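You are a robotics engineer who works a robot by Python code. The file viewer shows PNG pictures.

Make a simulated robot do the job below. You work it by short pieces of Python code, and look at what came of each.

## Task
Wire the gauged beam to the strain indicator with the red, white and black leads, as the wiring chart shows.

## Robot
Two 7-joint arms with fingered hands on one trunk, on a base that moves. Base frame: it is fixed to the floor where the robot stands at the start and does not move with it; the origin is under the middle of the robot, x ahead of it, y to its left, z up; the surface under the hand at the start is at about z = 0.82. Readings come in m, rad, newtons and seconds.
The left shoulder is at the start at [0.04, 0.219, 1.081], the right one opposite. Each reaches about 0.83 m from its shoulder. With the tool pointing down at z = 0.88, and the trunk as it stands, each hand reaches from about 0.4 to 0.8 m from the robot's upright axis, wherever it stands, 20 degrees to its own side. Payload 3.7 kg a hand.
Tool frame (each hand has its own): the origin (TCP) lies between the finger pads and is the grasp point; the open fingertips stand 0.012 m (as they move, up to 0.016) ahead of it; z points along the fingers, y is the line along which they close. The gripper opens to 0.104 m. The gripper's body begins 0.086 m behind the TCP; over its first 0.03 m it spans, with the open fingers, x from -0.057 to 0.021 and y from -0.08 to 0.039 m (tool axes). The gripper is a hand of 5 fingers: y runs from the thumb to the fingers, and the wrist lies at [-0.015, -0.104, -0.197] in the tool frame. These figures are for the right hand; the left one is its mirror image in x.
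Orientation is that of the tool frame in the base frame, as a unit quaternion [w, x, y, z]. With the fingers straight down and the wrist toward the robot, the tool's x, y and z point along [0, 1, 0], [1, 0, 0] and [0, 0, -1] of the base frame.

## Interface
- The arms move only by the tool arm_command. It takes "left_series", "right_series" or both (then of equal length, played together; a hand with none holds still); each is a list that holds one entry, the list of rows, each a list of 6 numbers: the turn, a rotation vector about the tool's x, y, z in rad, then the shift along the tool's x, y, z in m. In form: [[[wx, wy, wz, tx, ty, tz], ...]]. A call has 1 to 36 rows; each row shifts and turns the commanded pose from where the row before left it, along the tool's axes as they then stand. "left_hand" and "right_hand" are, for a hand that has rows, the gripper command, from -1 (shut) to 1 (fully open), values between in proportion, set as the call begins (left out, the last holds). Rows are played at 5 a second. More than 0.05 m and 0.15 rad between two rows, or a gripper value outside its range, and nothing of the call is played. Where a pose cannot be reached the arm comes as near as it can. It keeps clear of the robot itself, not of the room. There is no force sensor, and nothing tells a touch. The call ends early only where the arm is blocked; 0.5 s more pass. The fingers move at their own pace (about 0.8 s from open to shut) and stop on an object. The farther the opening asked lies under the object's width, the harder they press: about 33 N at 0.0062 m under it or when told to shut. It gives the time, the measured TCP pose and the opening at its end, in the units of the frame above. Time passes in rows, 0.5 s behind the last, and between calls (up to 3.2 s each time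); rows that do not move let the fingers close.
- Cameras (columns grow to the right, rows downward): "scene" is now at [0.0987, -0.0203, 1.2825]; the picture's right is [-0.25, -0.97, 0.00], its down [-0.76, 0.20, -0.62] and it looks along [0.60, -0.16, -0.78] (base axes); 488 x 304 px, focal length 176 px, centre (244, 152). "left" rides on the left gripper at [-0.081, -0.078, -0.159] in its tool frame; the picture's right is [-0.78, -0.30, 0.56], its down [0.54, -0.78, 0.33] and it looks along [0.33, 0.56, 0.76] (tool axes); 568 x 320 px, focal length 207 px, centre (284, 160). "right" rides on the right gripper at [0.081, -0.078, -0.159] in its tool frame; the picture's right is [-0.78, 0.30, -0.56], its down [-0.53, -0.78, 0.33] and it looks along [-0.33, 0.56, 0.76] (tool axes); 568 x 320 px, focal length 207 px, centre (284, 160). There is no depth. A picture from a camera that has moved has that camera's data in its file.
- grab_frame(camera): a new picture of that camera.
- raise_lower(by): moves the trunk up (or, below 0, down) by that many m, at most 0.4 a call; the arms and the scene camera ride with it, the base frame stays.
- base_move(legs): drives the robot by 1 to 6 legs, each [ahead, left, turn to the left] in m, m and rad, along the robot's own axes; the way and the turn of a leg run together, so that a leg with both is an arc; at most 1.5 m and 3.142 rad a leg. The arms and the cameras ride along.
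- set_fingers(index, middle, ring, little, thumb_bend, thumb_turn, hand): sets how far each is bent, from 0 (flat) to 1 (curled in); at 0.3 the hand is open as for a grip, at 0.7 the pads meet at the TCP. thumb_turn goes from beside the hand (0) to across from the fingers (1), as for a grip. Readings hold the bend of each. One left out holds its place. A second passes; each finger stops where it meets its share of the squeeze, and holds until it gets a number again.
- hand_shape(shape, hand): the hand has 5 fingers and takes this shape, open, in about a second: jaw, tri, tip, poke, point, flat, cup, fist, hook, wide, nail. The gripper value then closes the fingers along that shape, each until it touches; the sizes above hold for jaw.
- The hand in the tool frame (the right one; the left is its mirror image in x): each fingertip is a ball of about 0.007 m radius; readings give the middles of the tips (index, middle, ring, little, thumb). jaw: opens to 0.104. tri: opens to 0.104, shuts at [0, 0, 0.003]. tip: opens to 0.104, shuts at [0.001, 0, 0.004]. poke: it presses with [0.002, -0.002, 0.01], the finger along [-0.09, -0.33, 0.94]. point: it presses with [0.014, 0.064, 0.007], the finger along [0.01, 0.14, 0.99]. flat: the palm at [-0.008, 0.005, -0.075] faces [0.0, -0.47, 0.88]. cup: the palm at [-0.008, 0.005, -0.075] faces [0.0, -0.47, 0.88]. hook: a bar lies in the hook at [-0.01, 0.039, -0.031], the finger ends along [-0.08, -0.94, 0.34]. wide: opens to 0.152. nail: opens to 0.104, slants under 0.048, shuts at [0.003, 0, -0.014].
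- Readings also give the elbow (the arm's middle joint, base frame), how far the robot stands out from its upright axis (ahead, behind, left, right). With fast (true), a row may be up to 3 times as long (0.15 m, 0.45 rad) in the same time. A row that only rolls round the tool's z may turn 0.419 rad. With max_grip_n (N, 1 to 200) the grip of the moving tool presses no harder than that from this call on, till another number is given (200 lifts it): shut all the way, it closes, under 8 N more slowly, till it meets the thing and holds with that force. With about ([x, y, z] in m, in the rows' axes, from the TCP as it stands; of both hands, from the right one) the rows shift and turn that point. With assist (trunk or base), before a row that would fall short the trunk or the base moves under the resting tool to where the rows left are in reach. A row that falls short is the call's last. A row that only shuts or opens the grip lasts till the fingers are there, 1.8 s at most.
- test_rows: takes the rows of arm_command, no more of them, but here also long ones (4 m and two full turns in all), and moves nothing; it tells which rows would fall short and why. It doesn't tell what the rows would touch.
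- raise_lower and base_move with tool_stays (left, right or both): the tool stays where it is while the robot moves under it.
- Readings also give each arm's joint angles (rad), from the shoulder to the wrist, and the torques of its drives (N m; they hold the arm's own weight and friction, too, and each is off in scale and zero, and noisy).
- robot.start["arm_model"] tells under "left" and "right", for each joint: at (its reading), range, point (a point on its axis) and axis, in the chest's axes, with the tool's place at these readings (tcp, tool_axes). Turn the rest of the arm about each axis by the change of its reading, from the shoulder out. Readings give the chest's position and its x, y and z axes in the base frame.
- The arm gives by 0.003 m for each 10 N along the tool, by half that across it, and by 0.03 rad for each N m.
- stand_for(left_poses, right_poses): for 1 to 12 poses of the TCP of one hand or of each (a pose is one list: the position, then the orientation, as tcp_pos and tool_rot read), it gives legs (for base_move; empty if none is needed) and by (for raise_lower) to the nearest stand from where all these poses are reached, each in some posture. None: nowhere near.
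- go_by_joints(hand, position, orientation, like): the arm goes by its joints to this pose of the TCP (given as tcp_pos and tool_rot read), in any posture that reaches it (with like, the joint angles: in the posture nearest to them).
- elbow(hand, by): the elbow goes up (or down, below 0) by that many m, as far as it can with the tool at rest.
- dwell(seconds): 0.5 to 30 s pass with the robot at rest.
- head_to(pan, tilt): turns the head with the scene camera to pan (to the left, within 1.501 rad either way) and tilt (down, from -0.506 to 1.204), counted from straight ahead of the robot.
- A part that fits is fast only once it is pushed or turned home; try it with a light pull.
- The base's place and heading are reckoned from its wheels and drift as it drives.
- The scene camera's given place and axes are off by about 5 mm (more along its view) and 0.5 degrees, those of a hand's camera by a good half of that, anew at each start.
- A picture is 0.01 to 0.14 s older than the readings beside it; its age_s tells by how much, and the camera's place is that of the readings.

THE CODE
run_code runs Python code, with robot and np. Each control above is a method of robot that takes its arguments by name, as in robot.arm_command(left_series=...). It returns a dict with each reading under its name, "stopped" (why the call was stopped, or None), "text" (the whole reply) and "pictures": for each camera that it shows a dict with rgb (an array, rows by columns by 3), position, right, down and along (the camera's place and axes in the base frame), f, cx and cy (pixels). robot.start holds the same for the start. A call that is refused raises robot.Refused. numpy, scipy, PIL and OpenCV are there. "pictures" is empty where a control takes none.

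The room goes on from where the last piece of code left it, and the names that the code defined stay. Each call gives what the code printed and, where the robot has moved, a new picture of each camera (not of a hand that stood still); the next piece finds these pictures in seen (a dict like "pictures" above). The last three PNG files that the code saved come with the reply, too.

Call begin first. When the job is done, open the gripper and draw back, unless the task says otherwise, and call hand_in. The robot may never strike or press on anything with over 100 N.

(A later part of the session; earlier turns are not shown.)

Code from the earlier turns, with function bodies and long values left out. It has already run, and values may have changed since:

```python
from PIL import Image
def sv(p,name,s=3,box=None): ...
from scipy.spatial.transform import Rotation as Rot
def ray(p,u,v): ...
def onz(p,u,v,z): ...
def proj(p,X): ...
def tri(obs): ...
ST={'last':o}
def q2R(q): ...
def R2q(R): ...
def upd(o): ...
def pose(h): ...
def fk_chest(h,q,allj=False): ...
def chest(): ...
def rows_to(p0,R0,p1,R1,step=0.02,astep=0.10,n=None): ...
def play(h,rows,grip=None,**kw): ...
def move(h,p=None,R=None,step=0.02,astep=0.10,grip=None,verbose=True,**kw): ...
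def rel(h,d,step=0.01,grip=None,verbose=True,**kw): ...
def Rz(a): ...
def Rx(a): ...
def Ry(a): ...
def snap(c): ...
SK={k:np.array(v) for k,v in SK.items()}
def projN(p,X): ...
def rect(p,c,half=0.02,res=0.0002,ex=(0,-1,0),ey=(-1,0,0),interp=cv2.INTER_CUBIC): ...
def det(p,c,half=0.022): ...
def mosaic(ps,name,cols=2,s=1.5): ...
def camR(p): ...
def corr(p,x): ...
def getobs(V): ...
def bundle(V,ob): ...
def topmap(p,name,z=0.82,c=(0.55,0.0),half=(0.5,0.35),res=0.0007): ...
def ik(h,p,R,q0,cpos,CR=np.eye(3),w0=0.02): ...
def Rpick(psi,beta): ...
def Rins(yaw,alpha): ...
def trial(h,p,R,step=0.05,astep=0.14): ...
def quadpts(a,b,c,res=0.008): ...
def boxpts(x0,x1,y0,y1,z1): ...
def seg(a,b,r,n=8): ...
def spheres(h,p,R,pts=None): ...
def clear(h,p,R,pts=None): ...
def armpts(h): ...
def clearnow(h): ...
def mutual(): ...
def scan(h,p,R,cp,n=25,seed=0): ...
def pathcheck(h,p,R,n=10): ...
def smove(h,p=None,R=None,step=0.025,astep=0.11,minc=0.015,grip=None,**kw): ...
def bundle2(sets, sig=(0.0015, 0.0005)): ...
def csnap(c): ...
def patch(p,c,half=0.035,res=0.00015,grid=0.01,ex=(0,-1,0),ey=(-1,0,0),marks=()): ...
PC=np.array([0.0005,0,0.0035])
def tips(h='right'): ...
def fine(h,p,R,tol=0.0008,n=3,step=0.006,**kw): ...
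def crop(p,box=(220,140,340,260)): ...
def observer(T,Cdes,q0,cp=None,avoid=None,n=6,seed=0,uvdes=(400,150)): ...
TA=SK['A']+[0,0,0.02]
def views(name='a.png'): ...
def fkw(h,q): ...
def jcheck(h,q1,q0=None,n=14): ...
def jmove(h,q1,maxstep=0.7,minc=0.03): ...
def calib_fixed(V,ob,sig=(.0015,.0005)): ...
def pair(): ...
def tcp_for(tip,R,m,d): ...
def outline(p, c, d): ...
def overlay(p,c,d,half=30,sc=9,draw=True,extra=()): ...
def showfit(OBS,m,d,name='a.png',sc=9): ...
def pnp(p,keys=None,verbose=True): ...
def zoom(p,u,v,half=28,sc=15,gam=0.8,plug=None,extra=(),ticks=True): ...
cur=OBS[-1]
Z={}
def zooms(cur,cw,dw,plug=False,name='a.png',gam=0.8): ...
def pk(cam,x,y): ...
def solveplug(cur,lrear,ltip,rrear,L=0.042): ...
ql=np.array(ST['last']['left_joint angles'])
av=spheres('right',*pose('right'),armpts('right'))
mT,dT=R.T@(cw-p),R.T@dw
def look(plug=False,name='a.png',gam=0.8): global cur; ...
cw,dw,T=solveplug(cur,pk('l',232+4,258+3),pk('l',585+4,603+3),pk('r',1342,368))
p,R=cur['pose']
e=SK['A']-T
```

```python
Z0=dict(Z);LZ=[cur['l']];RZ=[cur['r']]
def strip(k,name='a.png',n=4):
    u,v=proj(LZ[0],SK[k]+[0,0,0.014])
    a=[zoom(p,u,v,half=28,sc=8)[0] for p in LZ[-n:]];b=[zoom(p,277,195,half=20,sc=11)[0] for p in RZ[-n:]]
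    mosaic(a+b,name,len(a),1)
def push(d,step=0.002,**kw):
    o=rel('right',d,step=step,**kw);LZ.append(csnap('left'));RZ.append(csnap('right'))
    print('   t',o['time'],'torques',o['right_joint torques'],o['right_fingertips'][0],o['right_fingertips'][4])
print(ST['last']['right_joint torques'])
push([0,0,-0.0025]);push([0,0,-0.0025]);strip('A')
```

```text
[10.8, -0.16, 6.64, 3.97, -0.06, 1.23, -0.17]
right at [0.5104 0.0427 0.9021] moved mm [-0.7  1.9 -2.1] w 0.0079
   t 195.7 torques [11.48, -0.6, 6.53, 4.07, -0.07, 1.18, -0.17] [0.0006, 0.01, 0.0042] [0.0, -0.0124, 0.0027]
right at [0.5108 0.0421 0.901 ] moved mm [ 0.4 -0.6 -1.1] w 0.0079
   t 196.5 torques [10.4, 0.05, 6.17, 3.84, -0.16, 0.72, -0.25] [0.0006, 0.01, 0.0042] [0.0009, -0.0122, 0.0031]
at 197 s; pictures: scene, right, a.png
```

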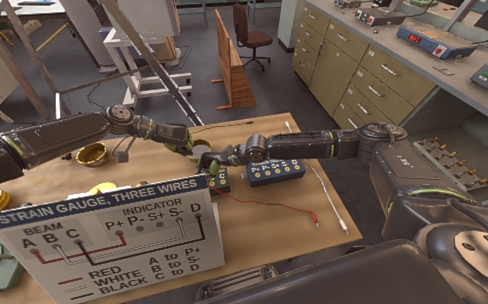

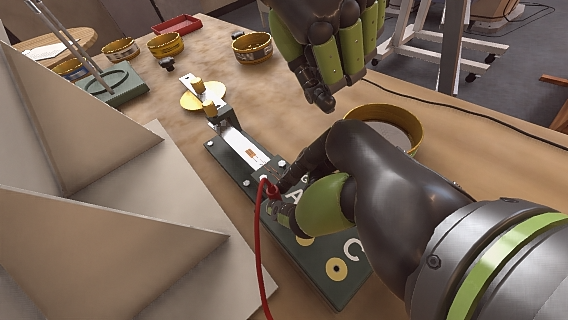

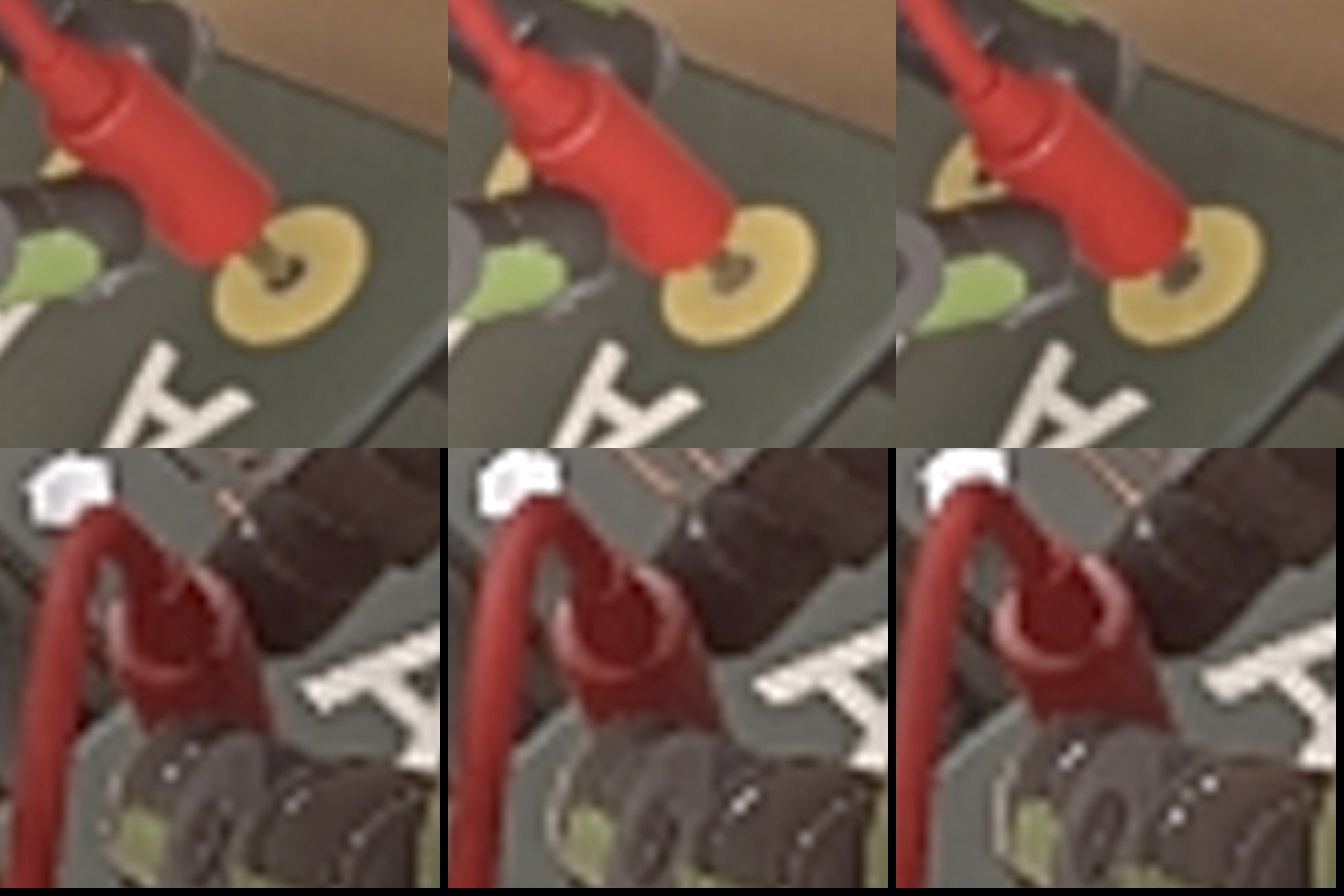

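```python
o=play('right',[[0]*6]*3,grip=-1,max_grip_n=15);LZ.append(csnap('left'));RZ.append(csnap('right'));print(o['right_grip_width'])
push([0,0,-0.003]);push([0,0,-0.003]);strip('A')
```

```text
0.0056
right at [0.5109 0.0414 0.897 ] moved mm [ 0.3 -0.5 -3.7] w 0.004
   t 198.2 torques [10.06, -0.61, 6.54, 4.8, -0.08, 1.08, -0.15] [0.0015, 0.0037, 0.0025] [-0.0005, -0.0059, 0.002]
right at [0.5115 0.0409 0.8931] moved mm [ 0.6 -0.5 -3.9] w 0.0
   t 199.3 torques [9.66, -0.58, 5.76, 4.18, -0.12, 0.71, -0.22] [0.0023, 0.0034, 0.0036] [-0.0012, -0.0073, 0.0039]
at 199 s; pictures: scene, right, a.png
```

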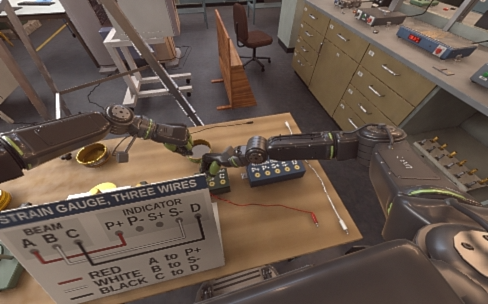

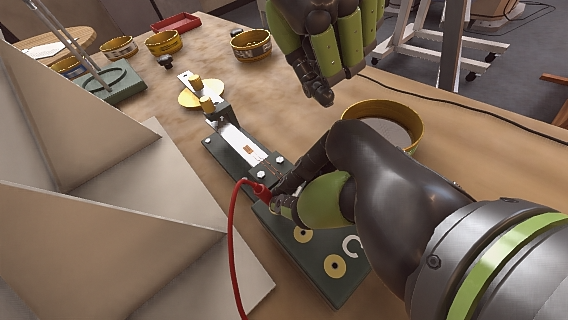

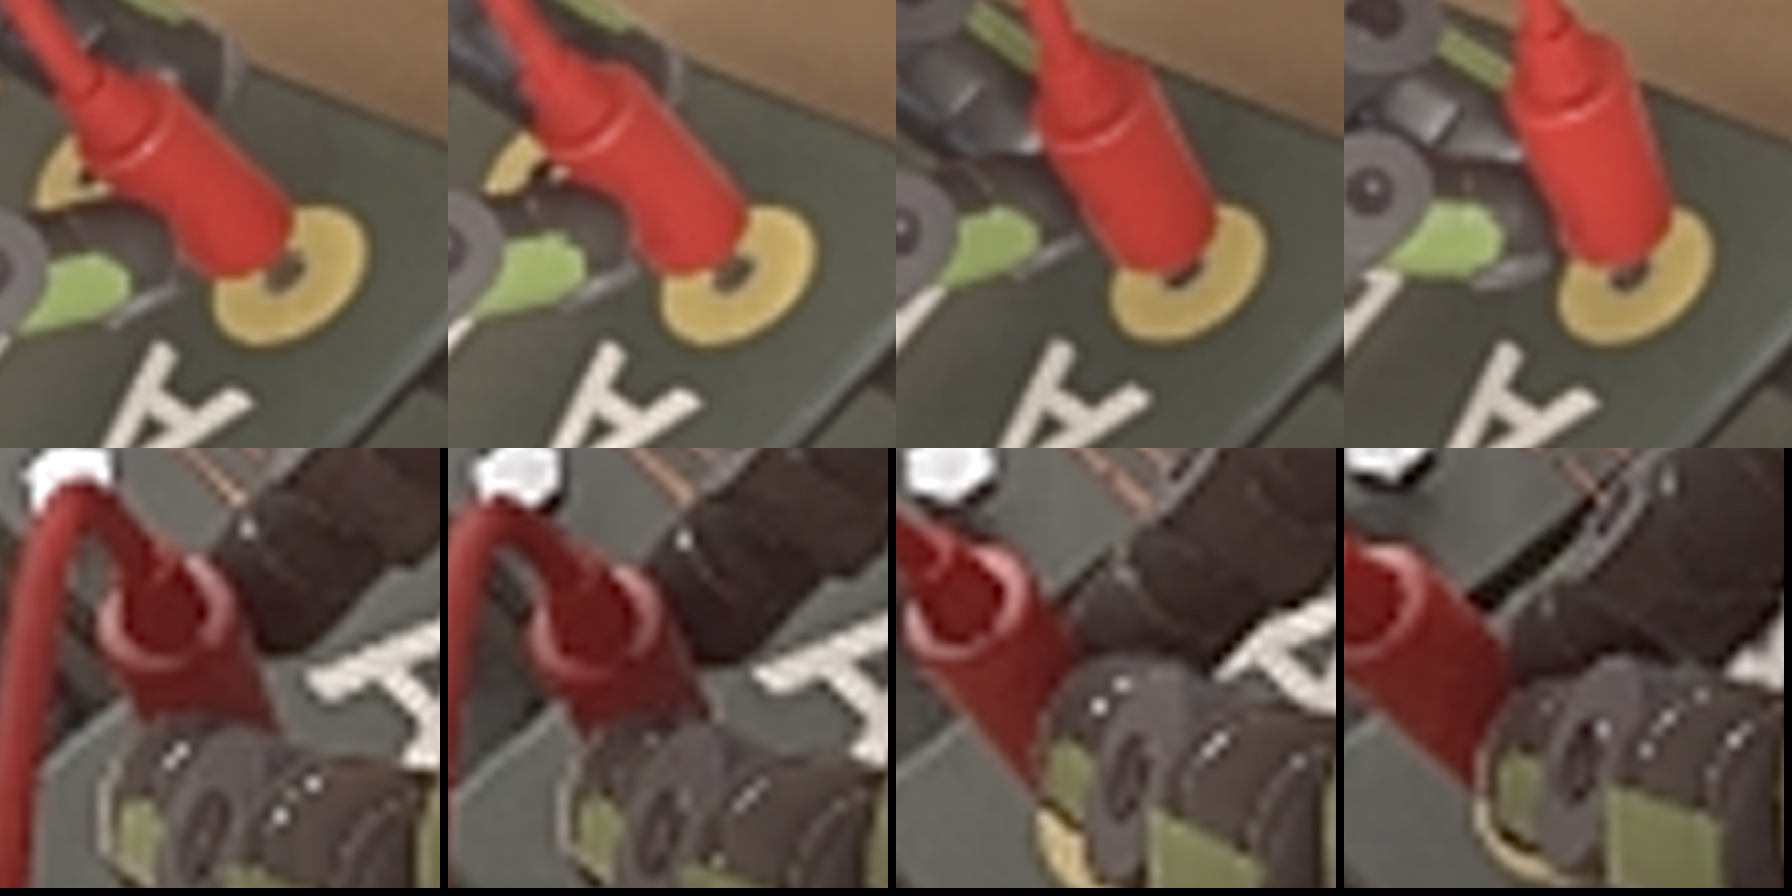

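```python
o=play('right',[[0]*6]*4,grip=-0.5,max_grip_n=8);LZ.append(csnap('left'));RZ.append(csnap('right'));print(o['right_grip_width'])
cur=pair()
a,Z['l']=zoom(cur['l'],*proj(cur['l'],SK['A']+[0,0,.015]),half=30,sc=15,extra=SK.values())
b,Z['r']=zoom(cur['r'],262,195,half=30,sc=15,extra=SK.values())
Image.fromarray(np.hstack([a,b])).save('a.png')
```

```text
0.0274
at 201 s; pictures: scene, right, a.png
```

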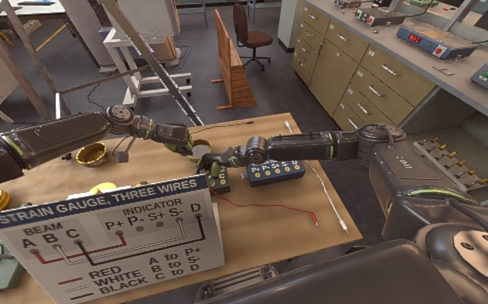

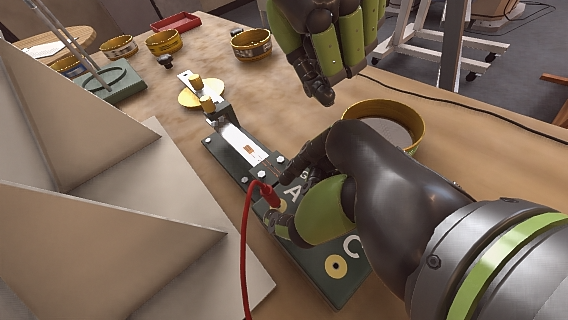

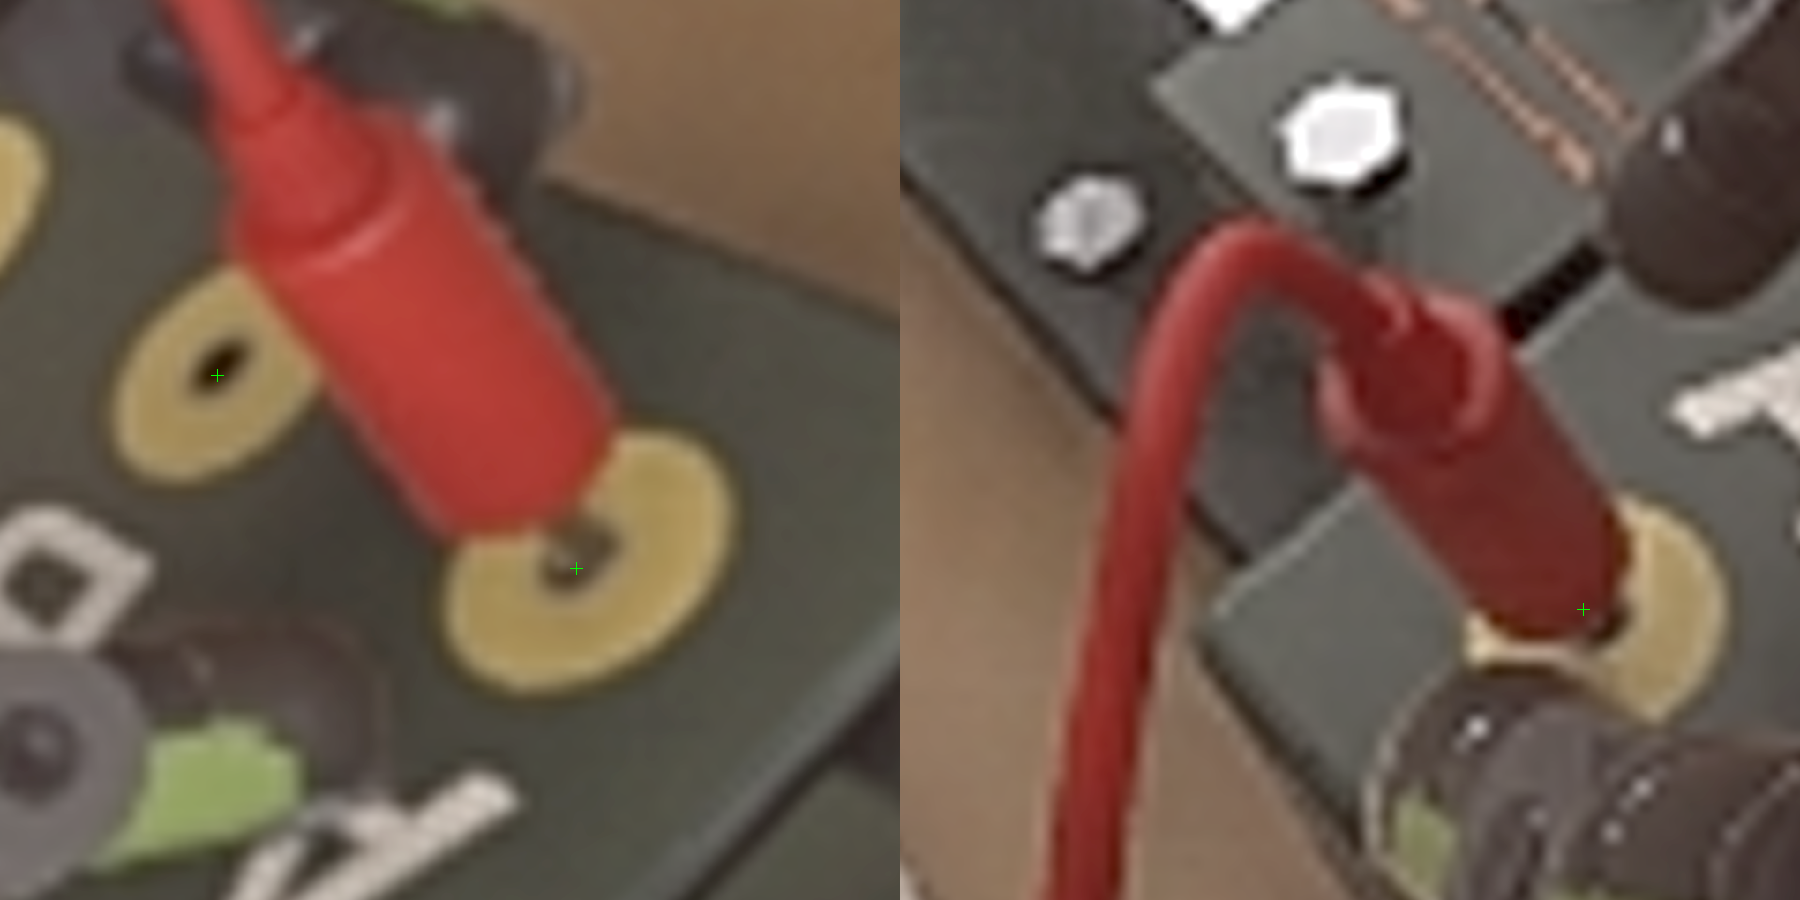

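```python
def standing(cur,k,lrear,lhole,rrear,rhole=None):
    dl=proj(cur['l'],SK[k])-lhole;dr=proj(cur['r'],SK[k])-rhole if rhole is not None else 0
    Pr,e=tri([(cur['l'],*(lrear+dl)),(cur['r'],*(rrear+dr))]);d=SK[k]-Pr;L=np.linalg.norm(d);d/=L
    print('rear',Pr,e,'len above panel',L,'dir',d,'tilt',np.degrees(np.arccos(-d[2])));return Pr,d
Pr,dw=standing(cur,'A',pk('l',325,190),pk('l',586,560),pk('r',1412,378),pk('r',1598,610))
p,R=pose('right');a,b=tips();print('pinch now',(a+b)/2,p+R@PC)
g_=Pr+dw*0.011;print('target',g_,'in tool',R.T@(g_-p))
```

```text
rear [0.5008 0.0474 0.9083] [array([ 0.3, -0.2]), array([ 0.3, -0.2])] len above panel 0.03853936832176637 dir [ 0.1292 -0.0074 -0.9916] tilt 7.434968065751797
pinch now [0.5083 0.0435 0.8913] [0.5083 0.0438 0.8918]
target [0.5022 0.0473 0.8974] in tool [ 0.0088 -0.0035  0.0038]
at 201 s; pictures: none, as the robot has not moved
```

```python
lat=R@np.array([.7071,0,.7071]);print(lat)
dl=g_+0.0012*lat-(p+R@PC);print(dl)
rel('right',dl,step=0.004)
LZ.append(csnap('left'));RZ.append(csnap('right'))
o=play('right',[[0]*6]*10,grip=-1,max_grip_n=6);LZ.append(csnap('left'));RZ.append(csnap('right'));print(o['right_grip_width'],o['right_fingertips'])
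strip('A',n=3)
```

```text
[-0.4962  0.8682 -0.0004]
[-0.0067  0.0046  0.0056]
right at [0.5037 0.0465 0.8984] moved mm [-6.   5.2  4.5] w 0.0274
0.0094 [[0.0013, 0.0105, 0.0039], [-0.0079, -0.0017, -0.0585], [-0.0253, -0.0052, -0.0645], [-0.038, -0.0051, -0.0708], [0.0005, -0.0121, 0.0033]]
at 205 s; pictures: scene, right, a.png
```

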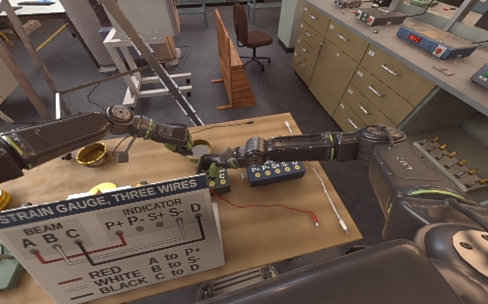

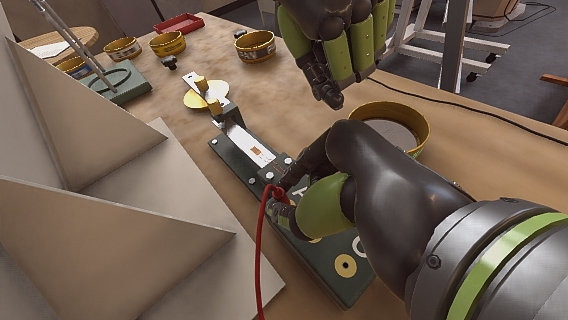

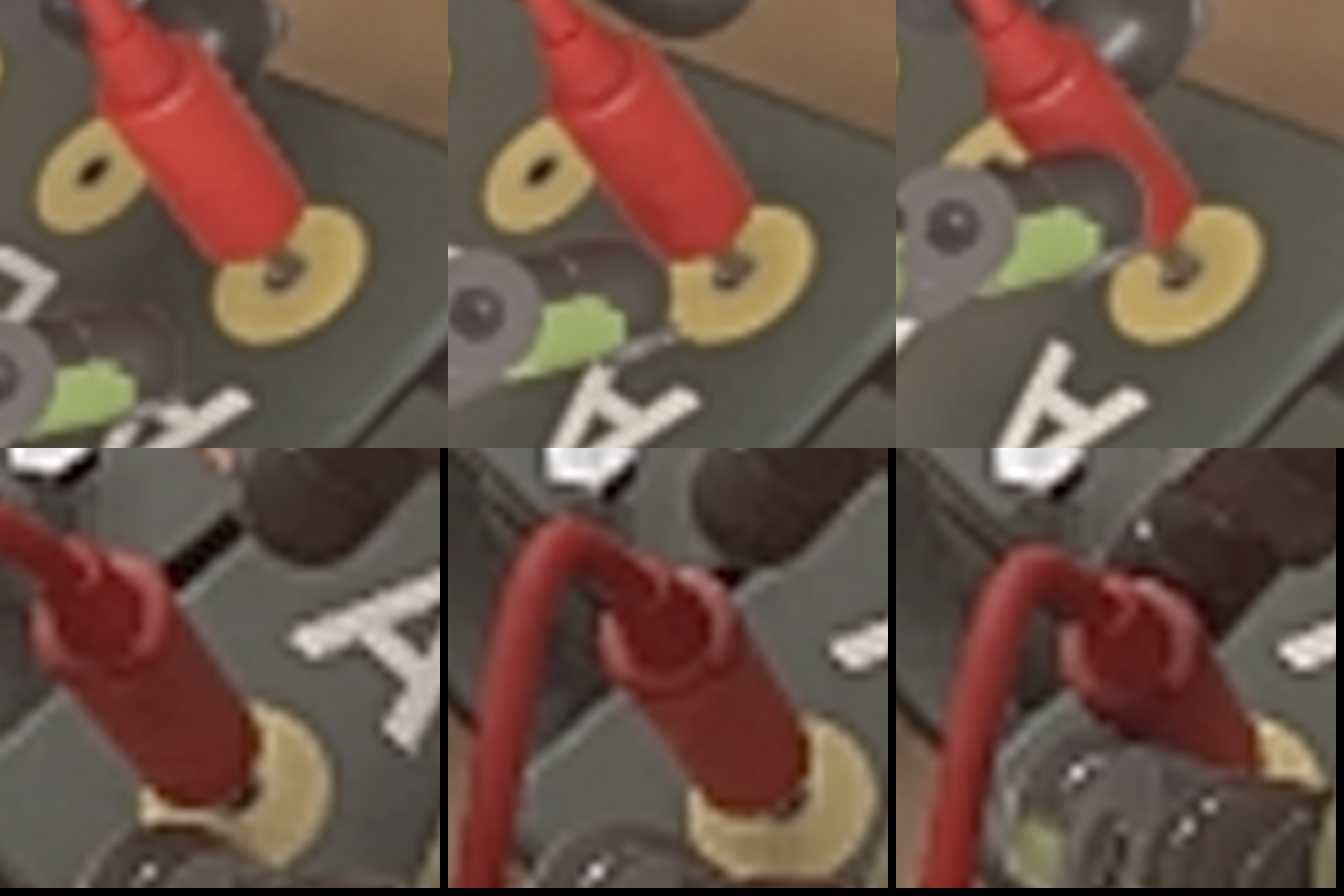

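```python
push([0.0038,0,0])
o=play('right',[[0]*6]*3,grip=-1,max_grip_n=15);LZ.append(csnap('left'));RZ.append(csnap('right'));print(o['right_grip_width'])
push([0,0,-0.003]);push([0,0,-0.003]);strip('A')
```

```text
right at [0.5066 0.0455 0.8992] moved mm [ 2.8 -1.1  0.9] w 0.0094
   t 205.7 torques [11.47, -0.23, 6.59, 3.63, -0.08, 1.16, -0.25] [0.0013, 0.0105, 0.0039] [0.001, -0.0123, 0.0029]
0.008
right at [0.5074 0.0469 0.8974] moved mm [ 0.5  1.3 -1.8] w 0.0078
   t 207.1 torques [10.5, 0.07, 5.81, 3.28, -0.18, 0.72, -0.35] [0.0013, 0.0105, 0.0039] [0.0009, -0.0107, 0.002]
right at [0.5086 0.0459 0.8964] moved mm [ 1.2 -1.  -1. ] w 0.0078
   t 207.9 torques [9.78, 0.23, 5.7, 2.8, -0.32, 0.61, -0.32] [0.0013, 0.0105, 0.0039] [0.0009, -0.0107, 0.002]
at 208 s; pictures: scene, right, a.png
```

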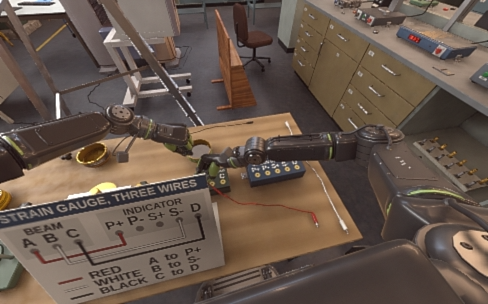

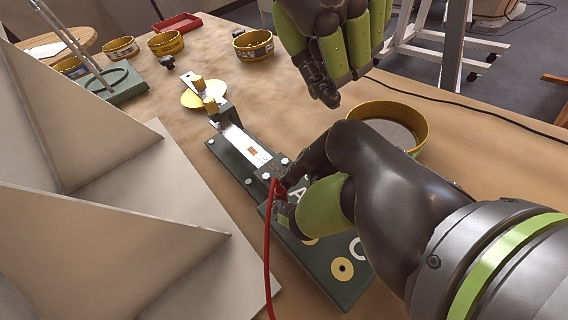

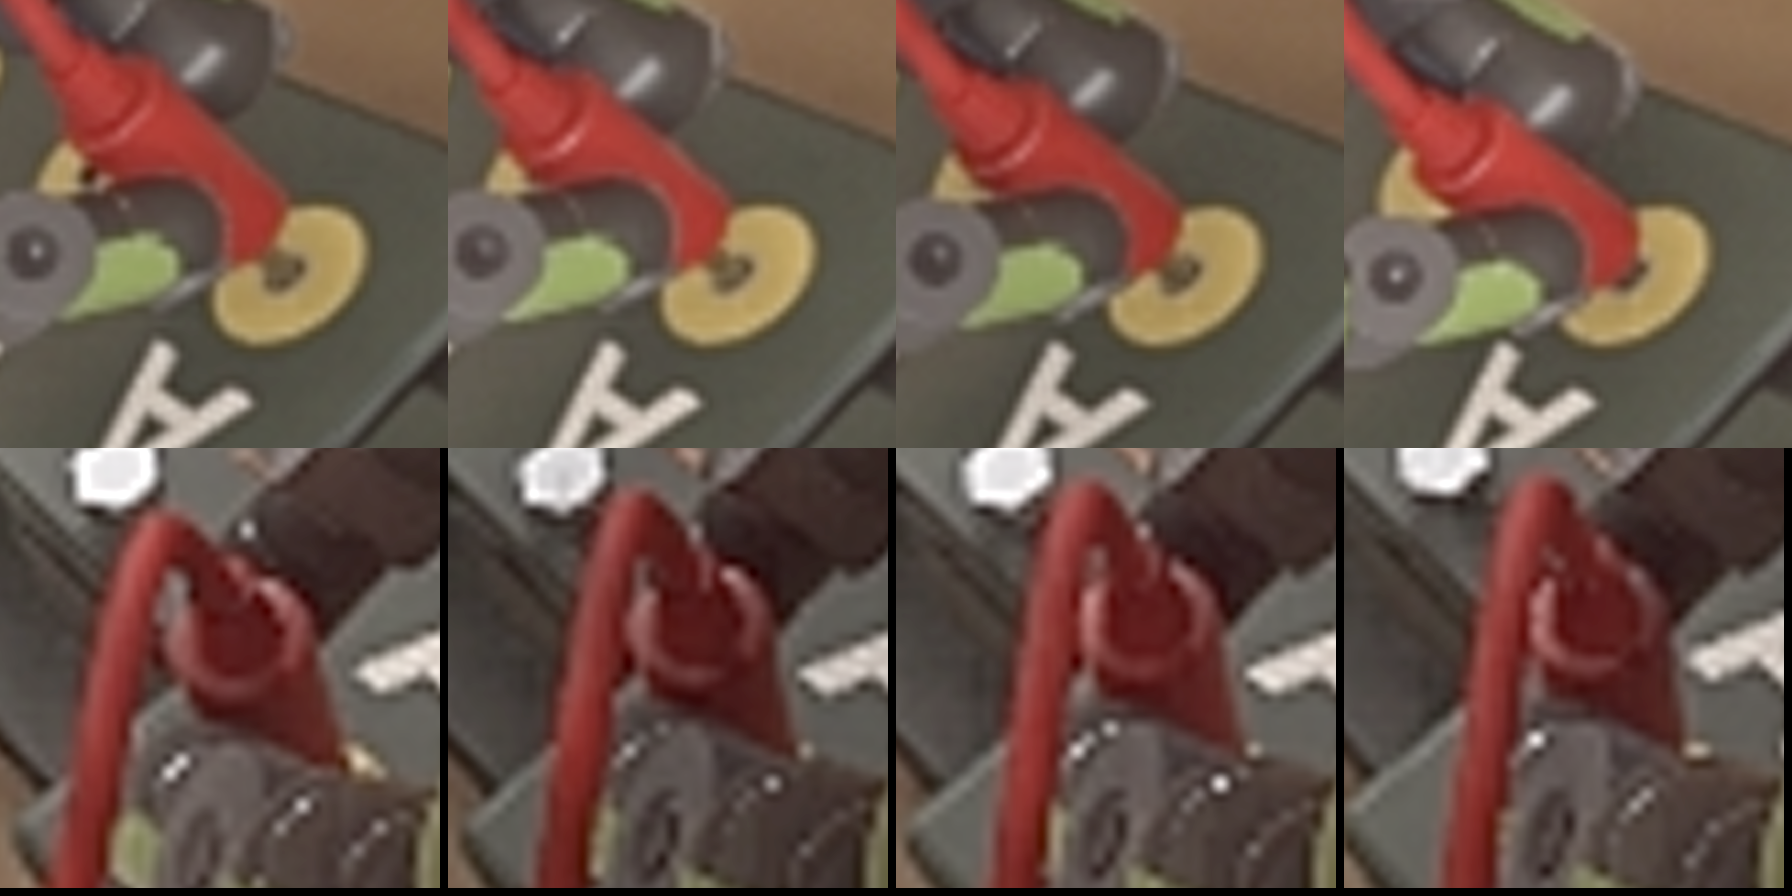

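```python
push([-0.0022,0,-0.002]);push([0,0,-0.003]);push([0,0,-0.003]);strip('A')
```

```text
right at [0.5061 0.0469 0.8941] moved mm [-2.5  1.  -2.3] w 0.0078
   t 208.4 torques [9.21, 1.14, 4.94, 3.01, -0.29, 0.25, -0.27] [0.0013, 0.0105, 0.0039] [0.0009, -0.0107, 0.002]
right at [0.5041 0.0473 0.8895] moved mm [-2.   0.4 -4.6] w 0.0074
   t 209.3 torques [11.57, 0.97, 6.25, 1.76, -0.42, 0.78, -0.31] [0.0111, 0.0008, 0.0015] [0.0008, -0.0082, 0.0008]
right at [0.5034 0.0527 0.8911] moved mm [-0.7  5.4  1.6] w 0.0057
   t 210.1 torques [8.81, 5.4, 3.17, -1.01, -1.01, -1.1, -0.59] [0.0016, 0.0019, 0.0009] [-0.0004, -0.0066, 0.0017]
at 210 s; pictures: scene, right, a.png
```

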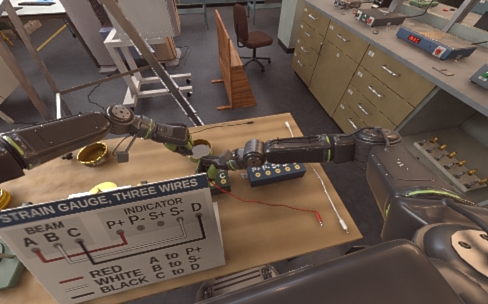

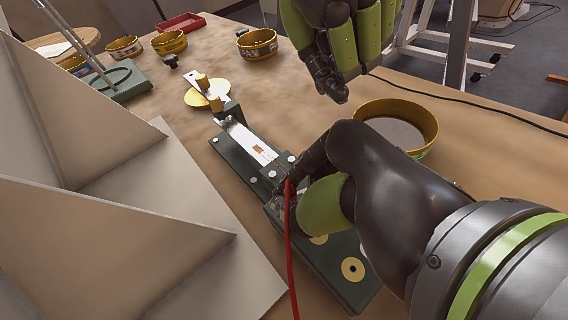

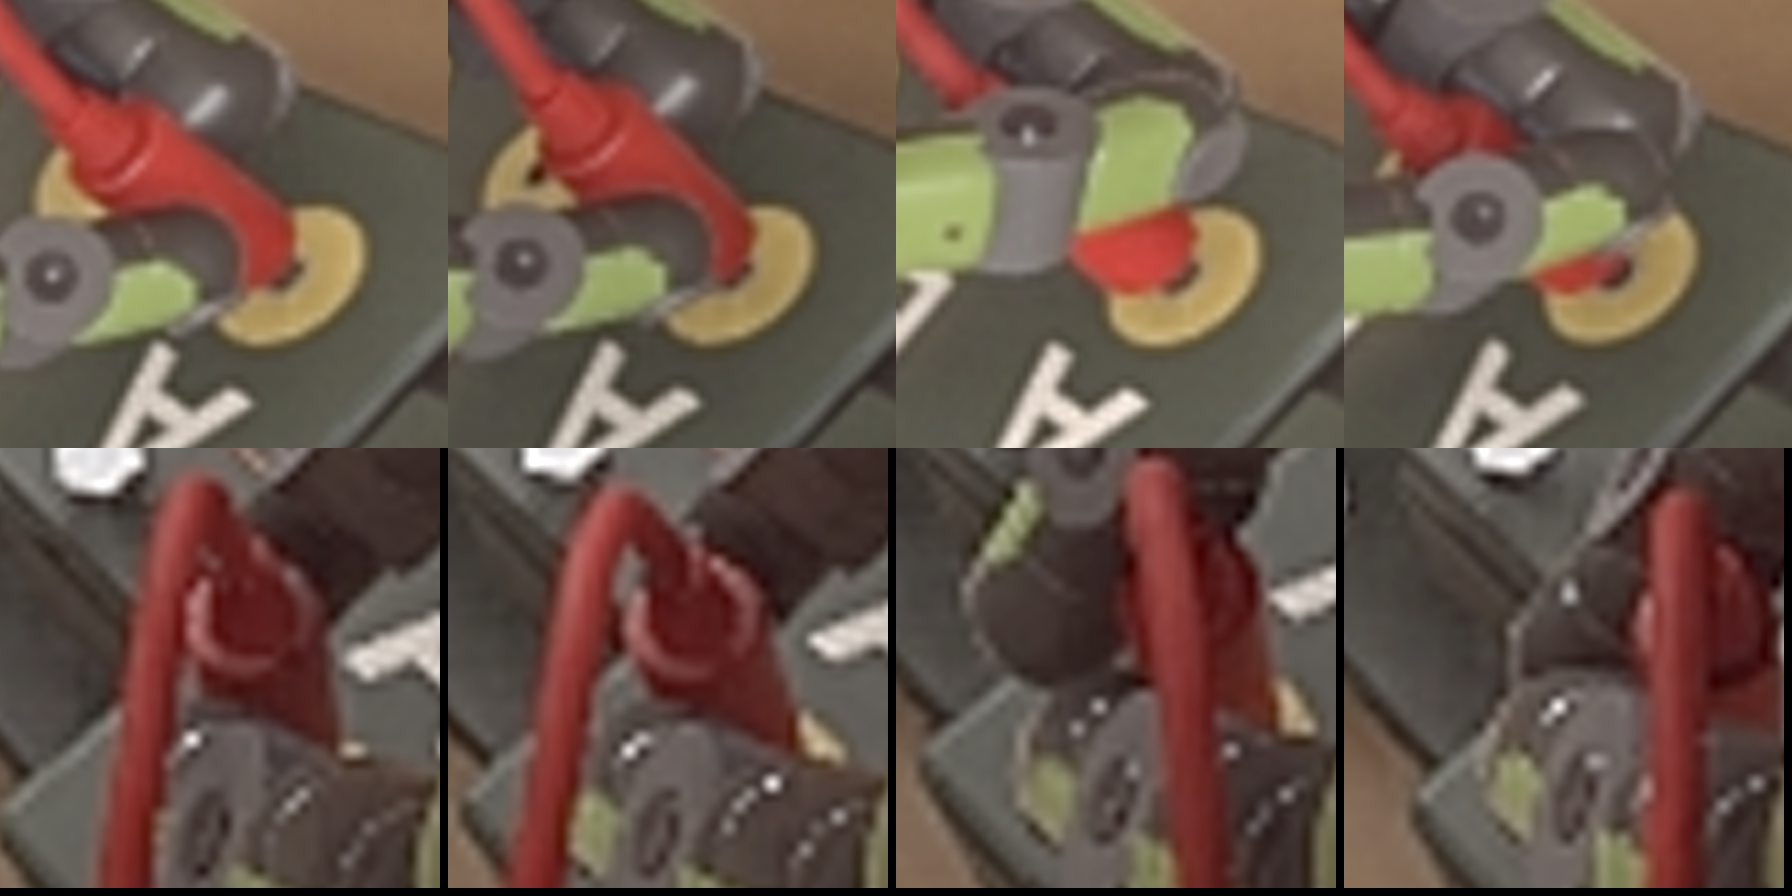

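```python
o=play('right',[[0]*6]*4,grip=-0.45,max_grip_n=8);print(o['right_grip_width'],o['right_tcp_pos'],o['right_joint torques'])
def look2(k,name='a.png',gam=0.8,rc=(272,195)):
    global cur
    cur=pair();LZ.append(cur['l']);RZ.append(cur['r'])
    a,Z['l']=zoom(cur['l'],*proj(cur['l'],SK[k]+[0,0,.015]),half=30,sc=15,extra=SK.values(),gam=gam)
    b,Z['r']=zoom(cur['r'],*rc,half=30,sc=15,extra=SK.values(),gam=gam)
    Image.fromarray(np.hstack([a,b])).save(name)
look2('A')
```

```text
0.0289 [0.5047, 0.0465, 0.8862] [10.98, -0.54, 6.76, 4.21, -0.12, 1.08, -0.19]
at 212 s; pictures: scene, right, a.png
```

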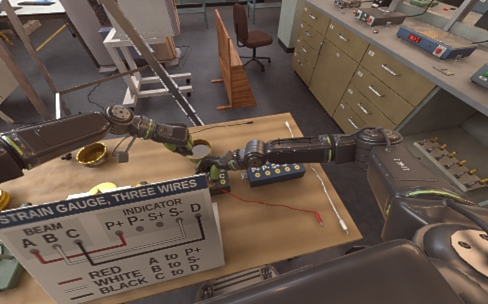

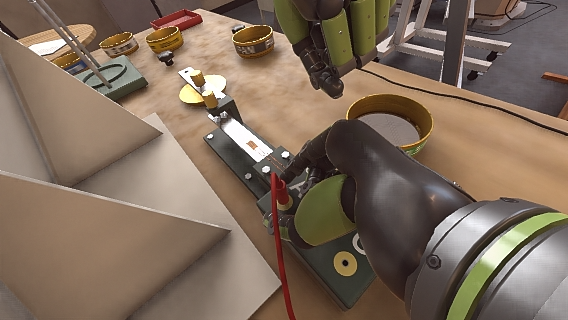

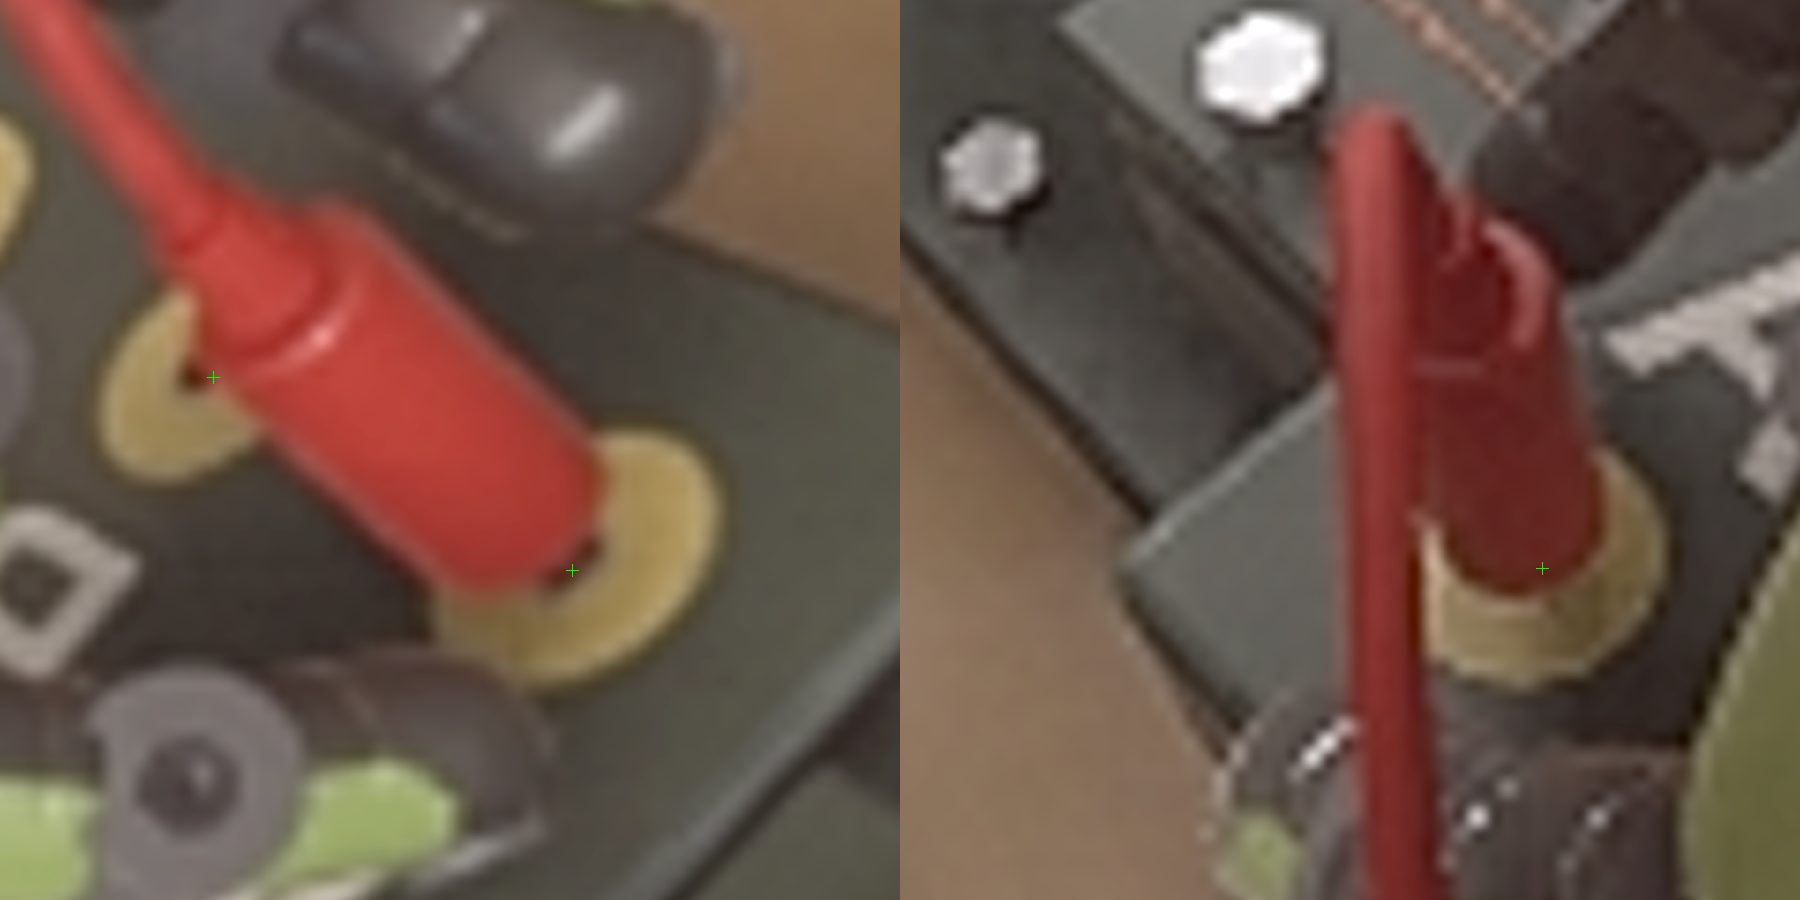

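```python
Pr,dw=standing(cur,'A',pk('l',285,292),pk('l',572,560),pk('r',1462,295),pk('r',1540,562))
gp=Pr+[0,0,0.004]
for yaw,al in [(70,35),(90,0),(105,0),(100,8)]:
    R=Rins(yaw,al);print(yaw,al,pathcheck('right',gp-R@PC,R))
```

```text
rear [0.506  0.0467 0.9044] [array([-0.2,  0.2]), array([-0.2,  0.1])] len above panel 0.03433080420969408 dir [-0.0075  0.0129 -0.9999] tilt 0.8533401057966882
70 35 ({'chart': (0.059, 0), 'beam': (0.011, 6), 'ind': (0.07, 3), 'sieve': (0.072, 6), 'stuff': (0.23, 7), 'table': (0.061, 6), 'other': (0.006, 5)}, array([ 1.1521,  0.4148, -1.4336,  1.4195,  1.9634, -0.9973, -0.2864]))
90 0 ({'chart': (0.028, 0), 'beam': (0.016, 6), 'ind': (0.075, 3), 'sieve': (0.076, 6), 'stuff': (0.218, 7), 'table': (0.065, 6), 'other': (0.027, 5)}, array([ 1.3834,  0.4296, -1.6854,  1.7345,  1.572 , -0.7887, -0.3379]))
105 0 ({'chart': (0.051, 0), 'beam': (0.015, 6), 'ind': (0.074, 3), 'sieve': (0.075, 6), 'stuff': (0.215, 7), 'table': (0.065, 6), 'other': (0.023, 5)}, array([ 1.2977,  0.3825, -1.5543,  1.6097,  1.7339, -0.9809, -0.7425]))
100 8 ({'chart': (0.054, 0), 'beam': (0.015, 6), 'ind': (0.073, 3), 'sieve': (0.075, 6), 'stuff': (0.214, 7), 'table': (0.064, 6), 'other': (0.017, 5)}, array([ 1.276 ,  0.3512, -1.52  ,  1.5179,  1.8035, -1.0528, -0.6835]))
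at 212 s; pictures: none, as the robot has not moved
```

```python
def lgo(p=None,R=None,dp=None,minc=0.03):
    p0,R0=pose('left');p=p0+np.array(dp) if dp is not None else np.array(p);R=R0 if R is None else R
    c,CR=chest();q,e,pts,mg=ik('left',p,R,np.array(ST['last']['left_joint angles']),c,CR);print('ik',e,q)
    return jmove('left',q,minc=minc)
lgo(dp=[0.03,0.025,0.015],minc=0.0)
print(clearnow('left'))
rel('right',[0.001,-0.001,0.02],step=0.006,grip=-0.4)
def about(R1,gp,n=None,astep=0.08,minc=0.005,off=PC):
    p0,R0=pose('right');g0=p0+R0@off;rv=Rot.from_matrix(R0.T@R1).as_rotvec()
    w,q=pathcheck('right',gp-R1@off,R1);bad={k:v for k,v in w.items() if v[0]<(0.018 if k in('chart','other') else minc)}
    if bad: print('NOT MOVED',bad);return False
    return smove('right',gp-R1@off,R1,astep=astep,step=0.01,minc=minc)
about(Rins(75,30),gp+[0,0,0.004]);I1=csnap('right')
about(Rins(100,5),gp+[0,0,0.004])
look2('A');sv(I1,'b.png',4,(180,100,380,280))
```

```text
ik 0.00011147762390023424 [ 1.5197  0.5864 -1.8378  1.1927  2.5724 -0.9643 -1.7542]
t 1.00 time 213.3 dq 0.13 [0.6499, 0.0904, 0.9451] [0.4097, 0.3765, 1.1844] chart 0.034
{'chart': (0.034, 16), 'beam': (0.118, 8), 'ind': (0.225, 7), 'sieve': (0.112, 8), 'stuff': (0.155, 3), 'table': (0.147, 8)}
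right at [0.5046 0.0436 0.9054] moved mm [-0.1 -3.  19.2] w 0.0304
right at [0.5112 0.0486 0.9147] err mm [ 3.1  2.5 -0.5] ang 0.0048 w 0.0304 q [1.213, 0.391, -1.496, 1.41, 1.969, -0.993, -0.363]
right at [0.5058 0.0461 0.9171] err mm [-1.  -0.7  1.2] ang 0.0035 w 0.0304 q [1.283, 0.377, -1.541, 1.569, 1.758, -1.0, -0.672]
   near: {'chart': (0.049, 0)}
at 220 s; pictures: scene, right, left, a.png, b.png
```

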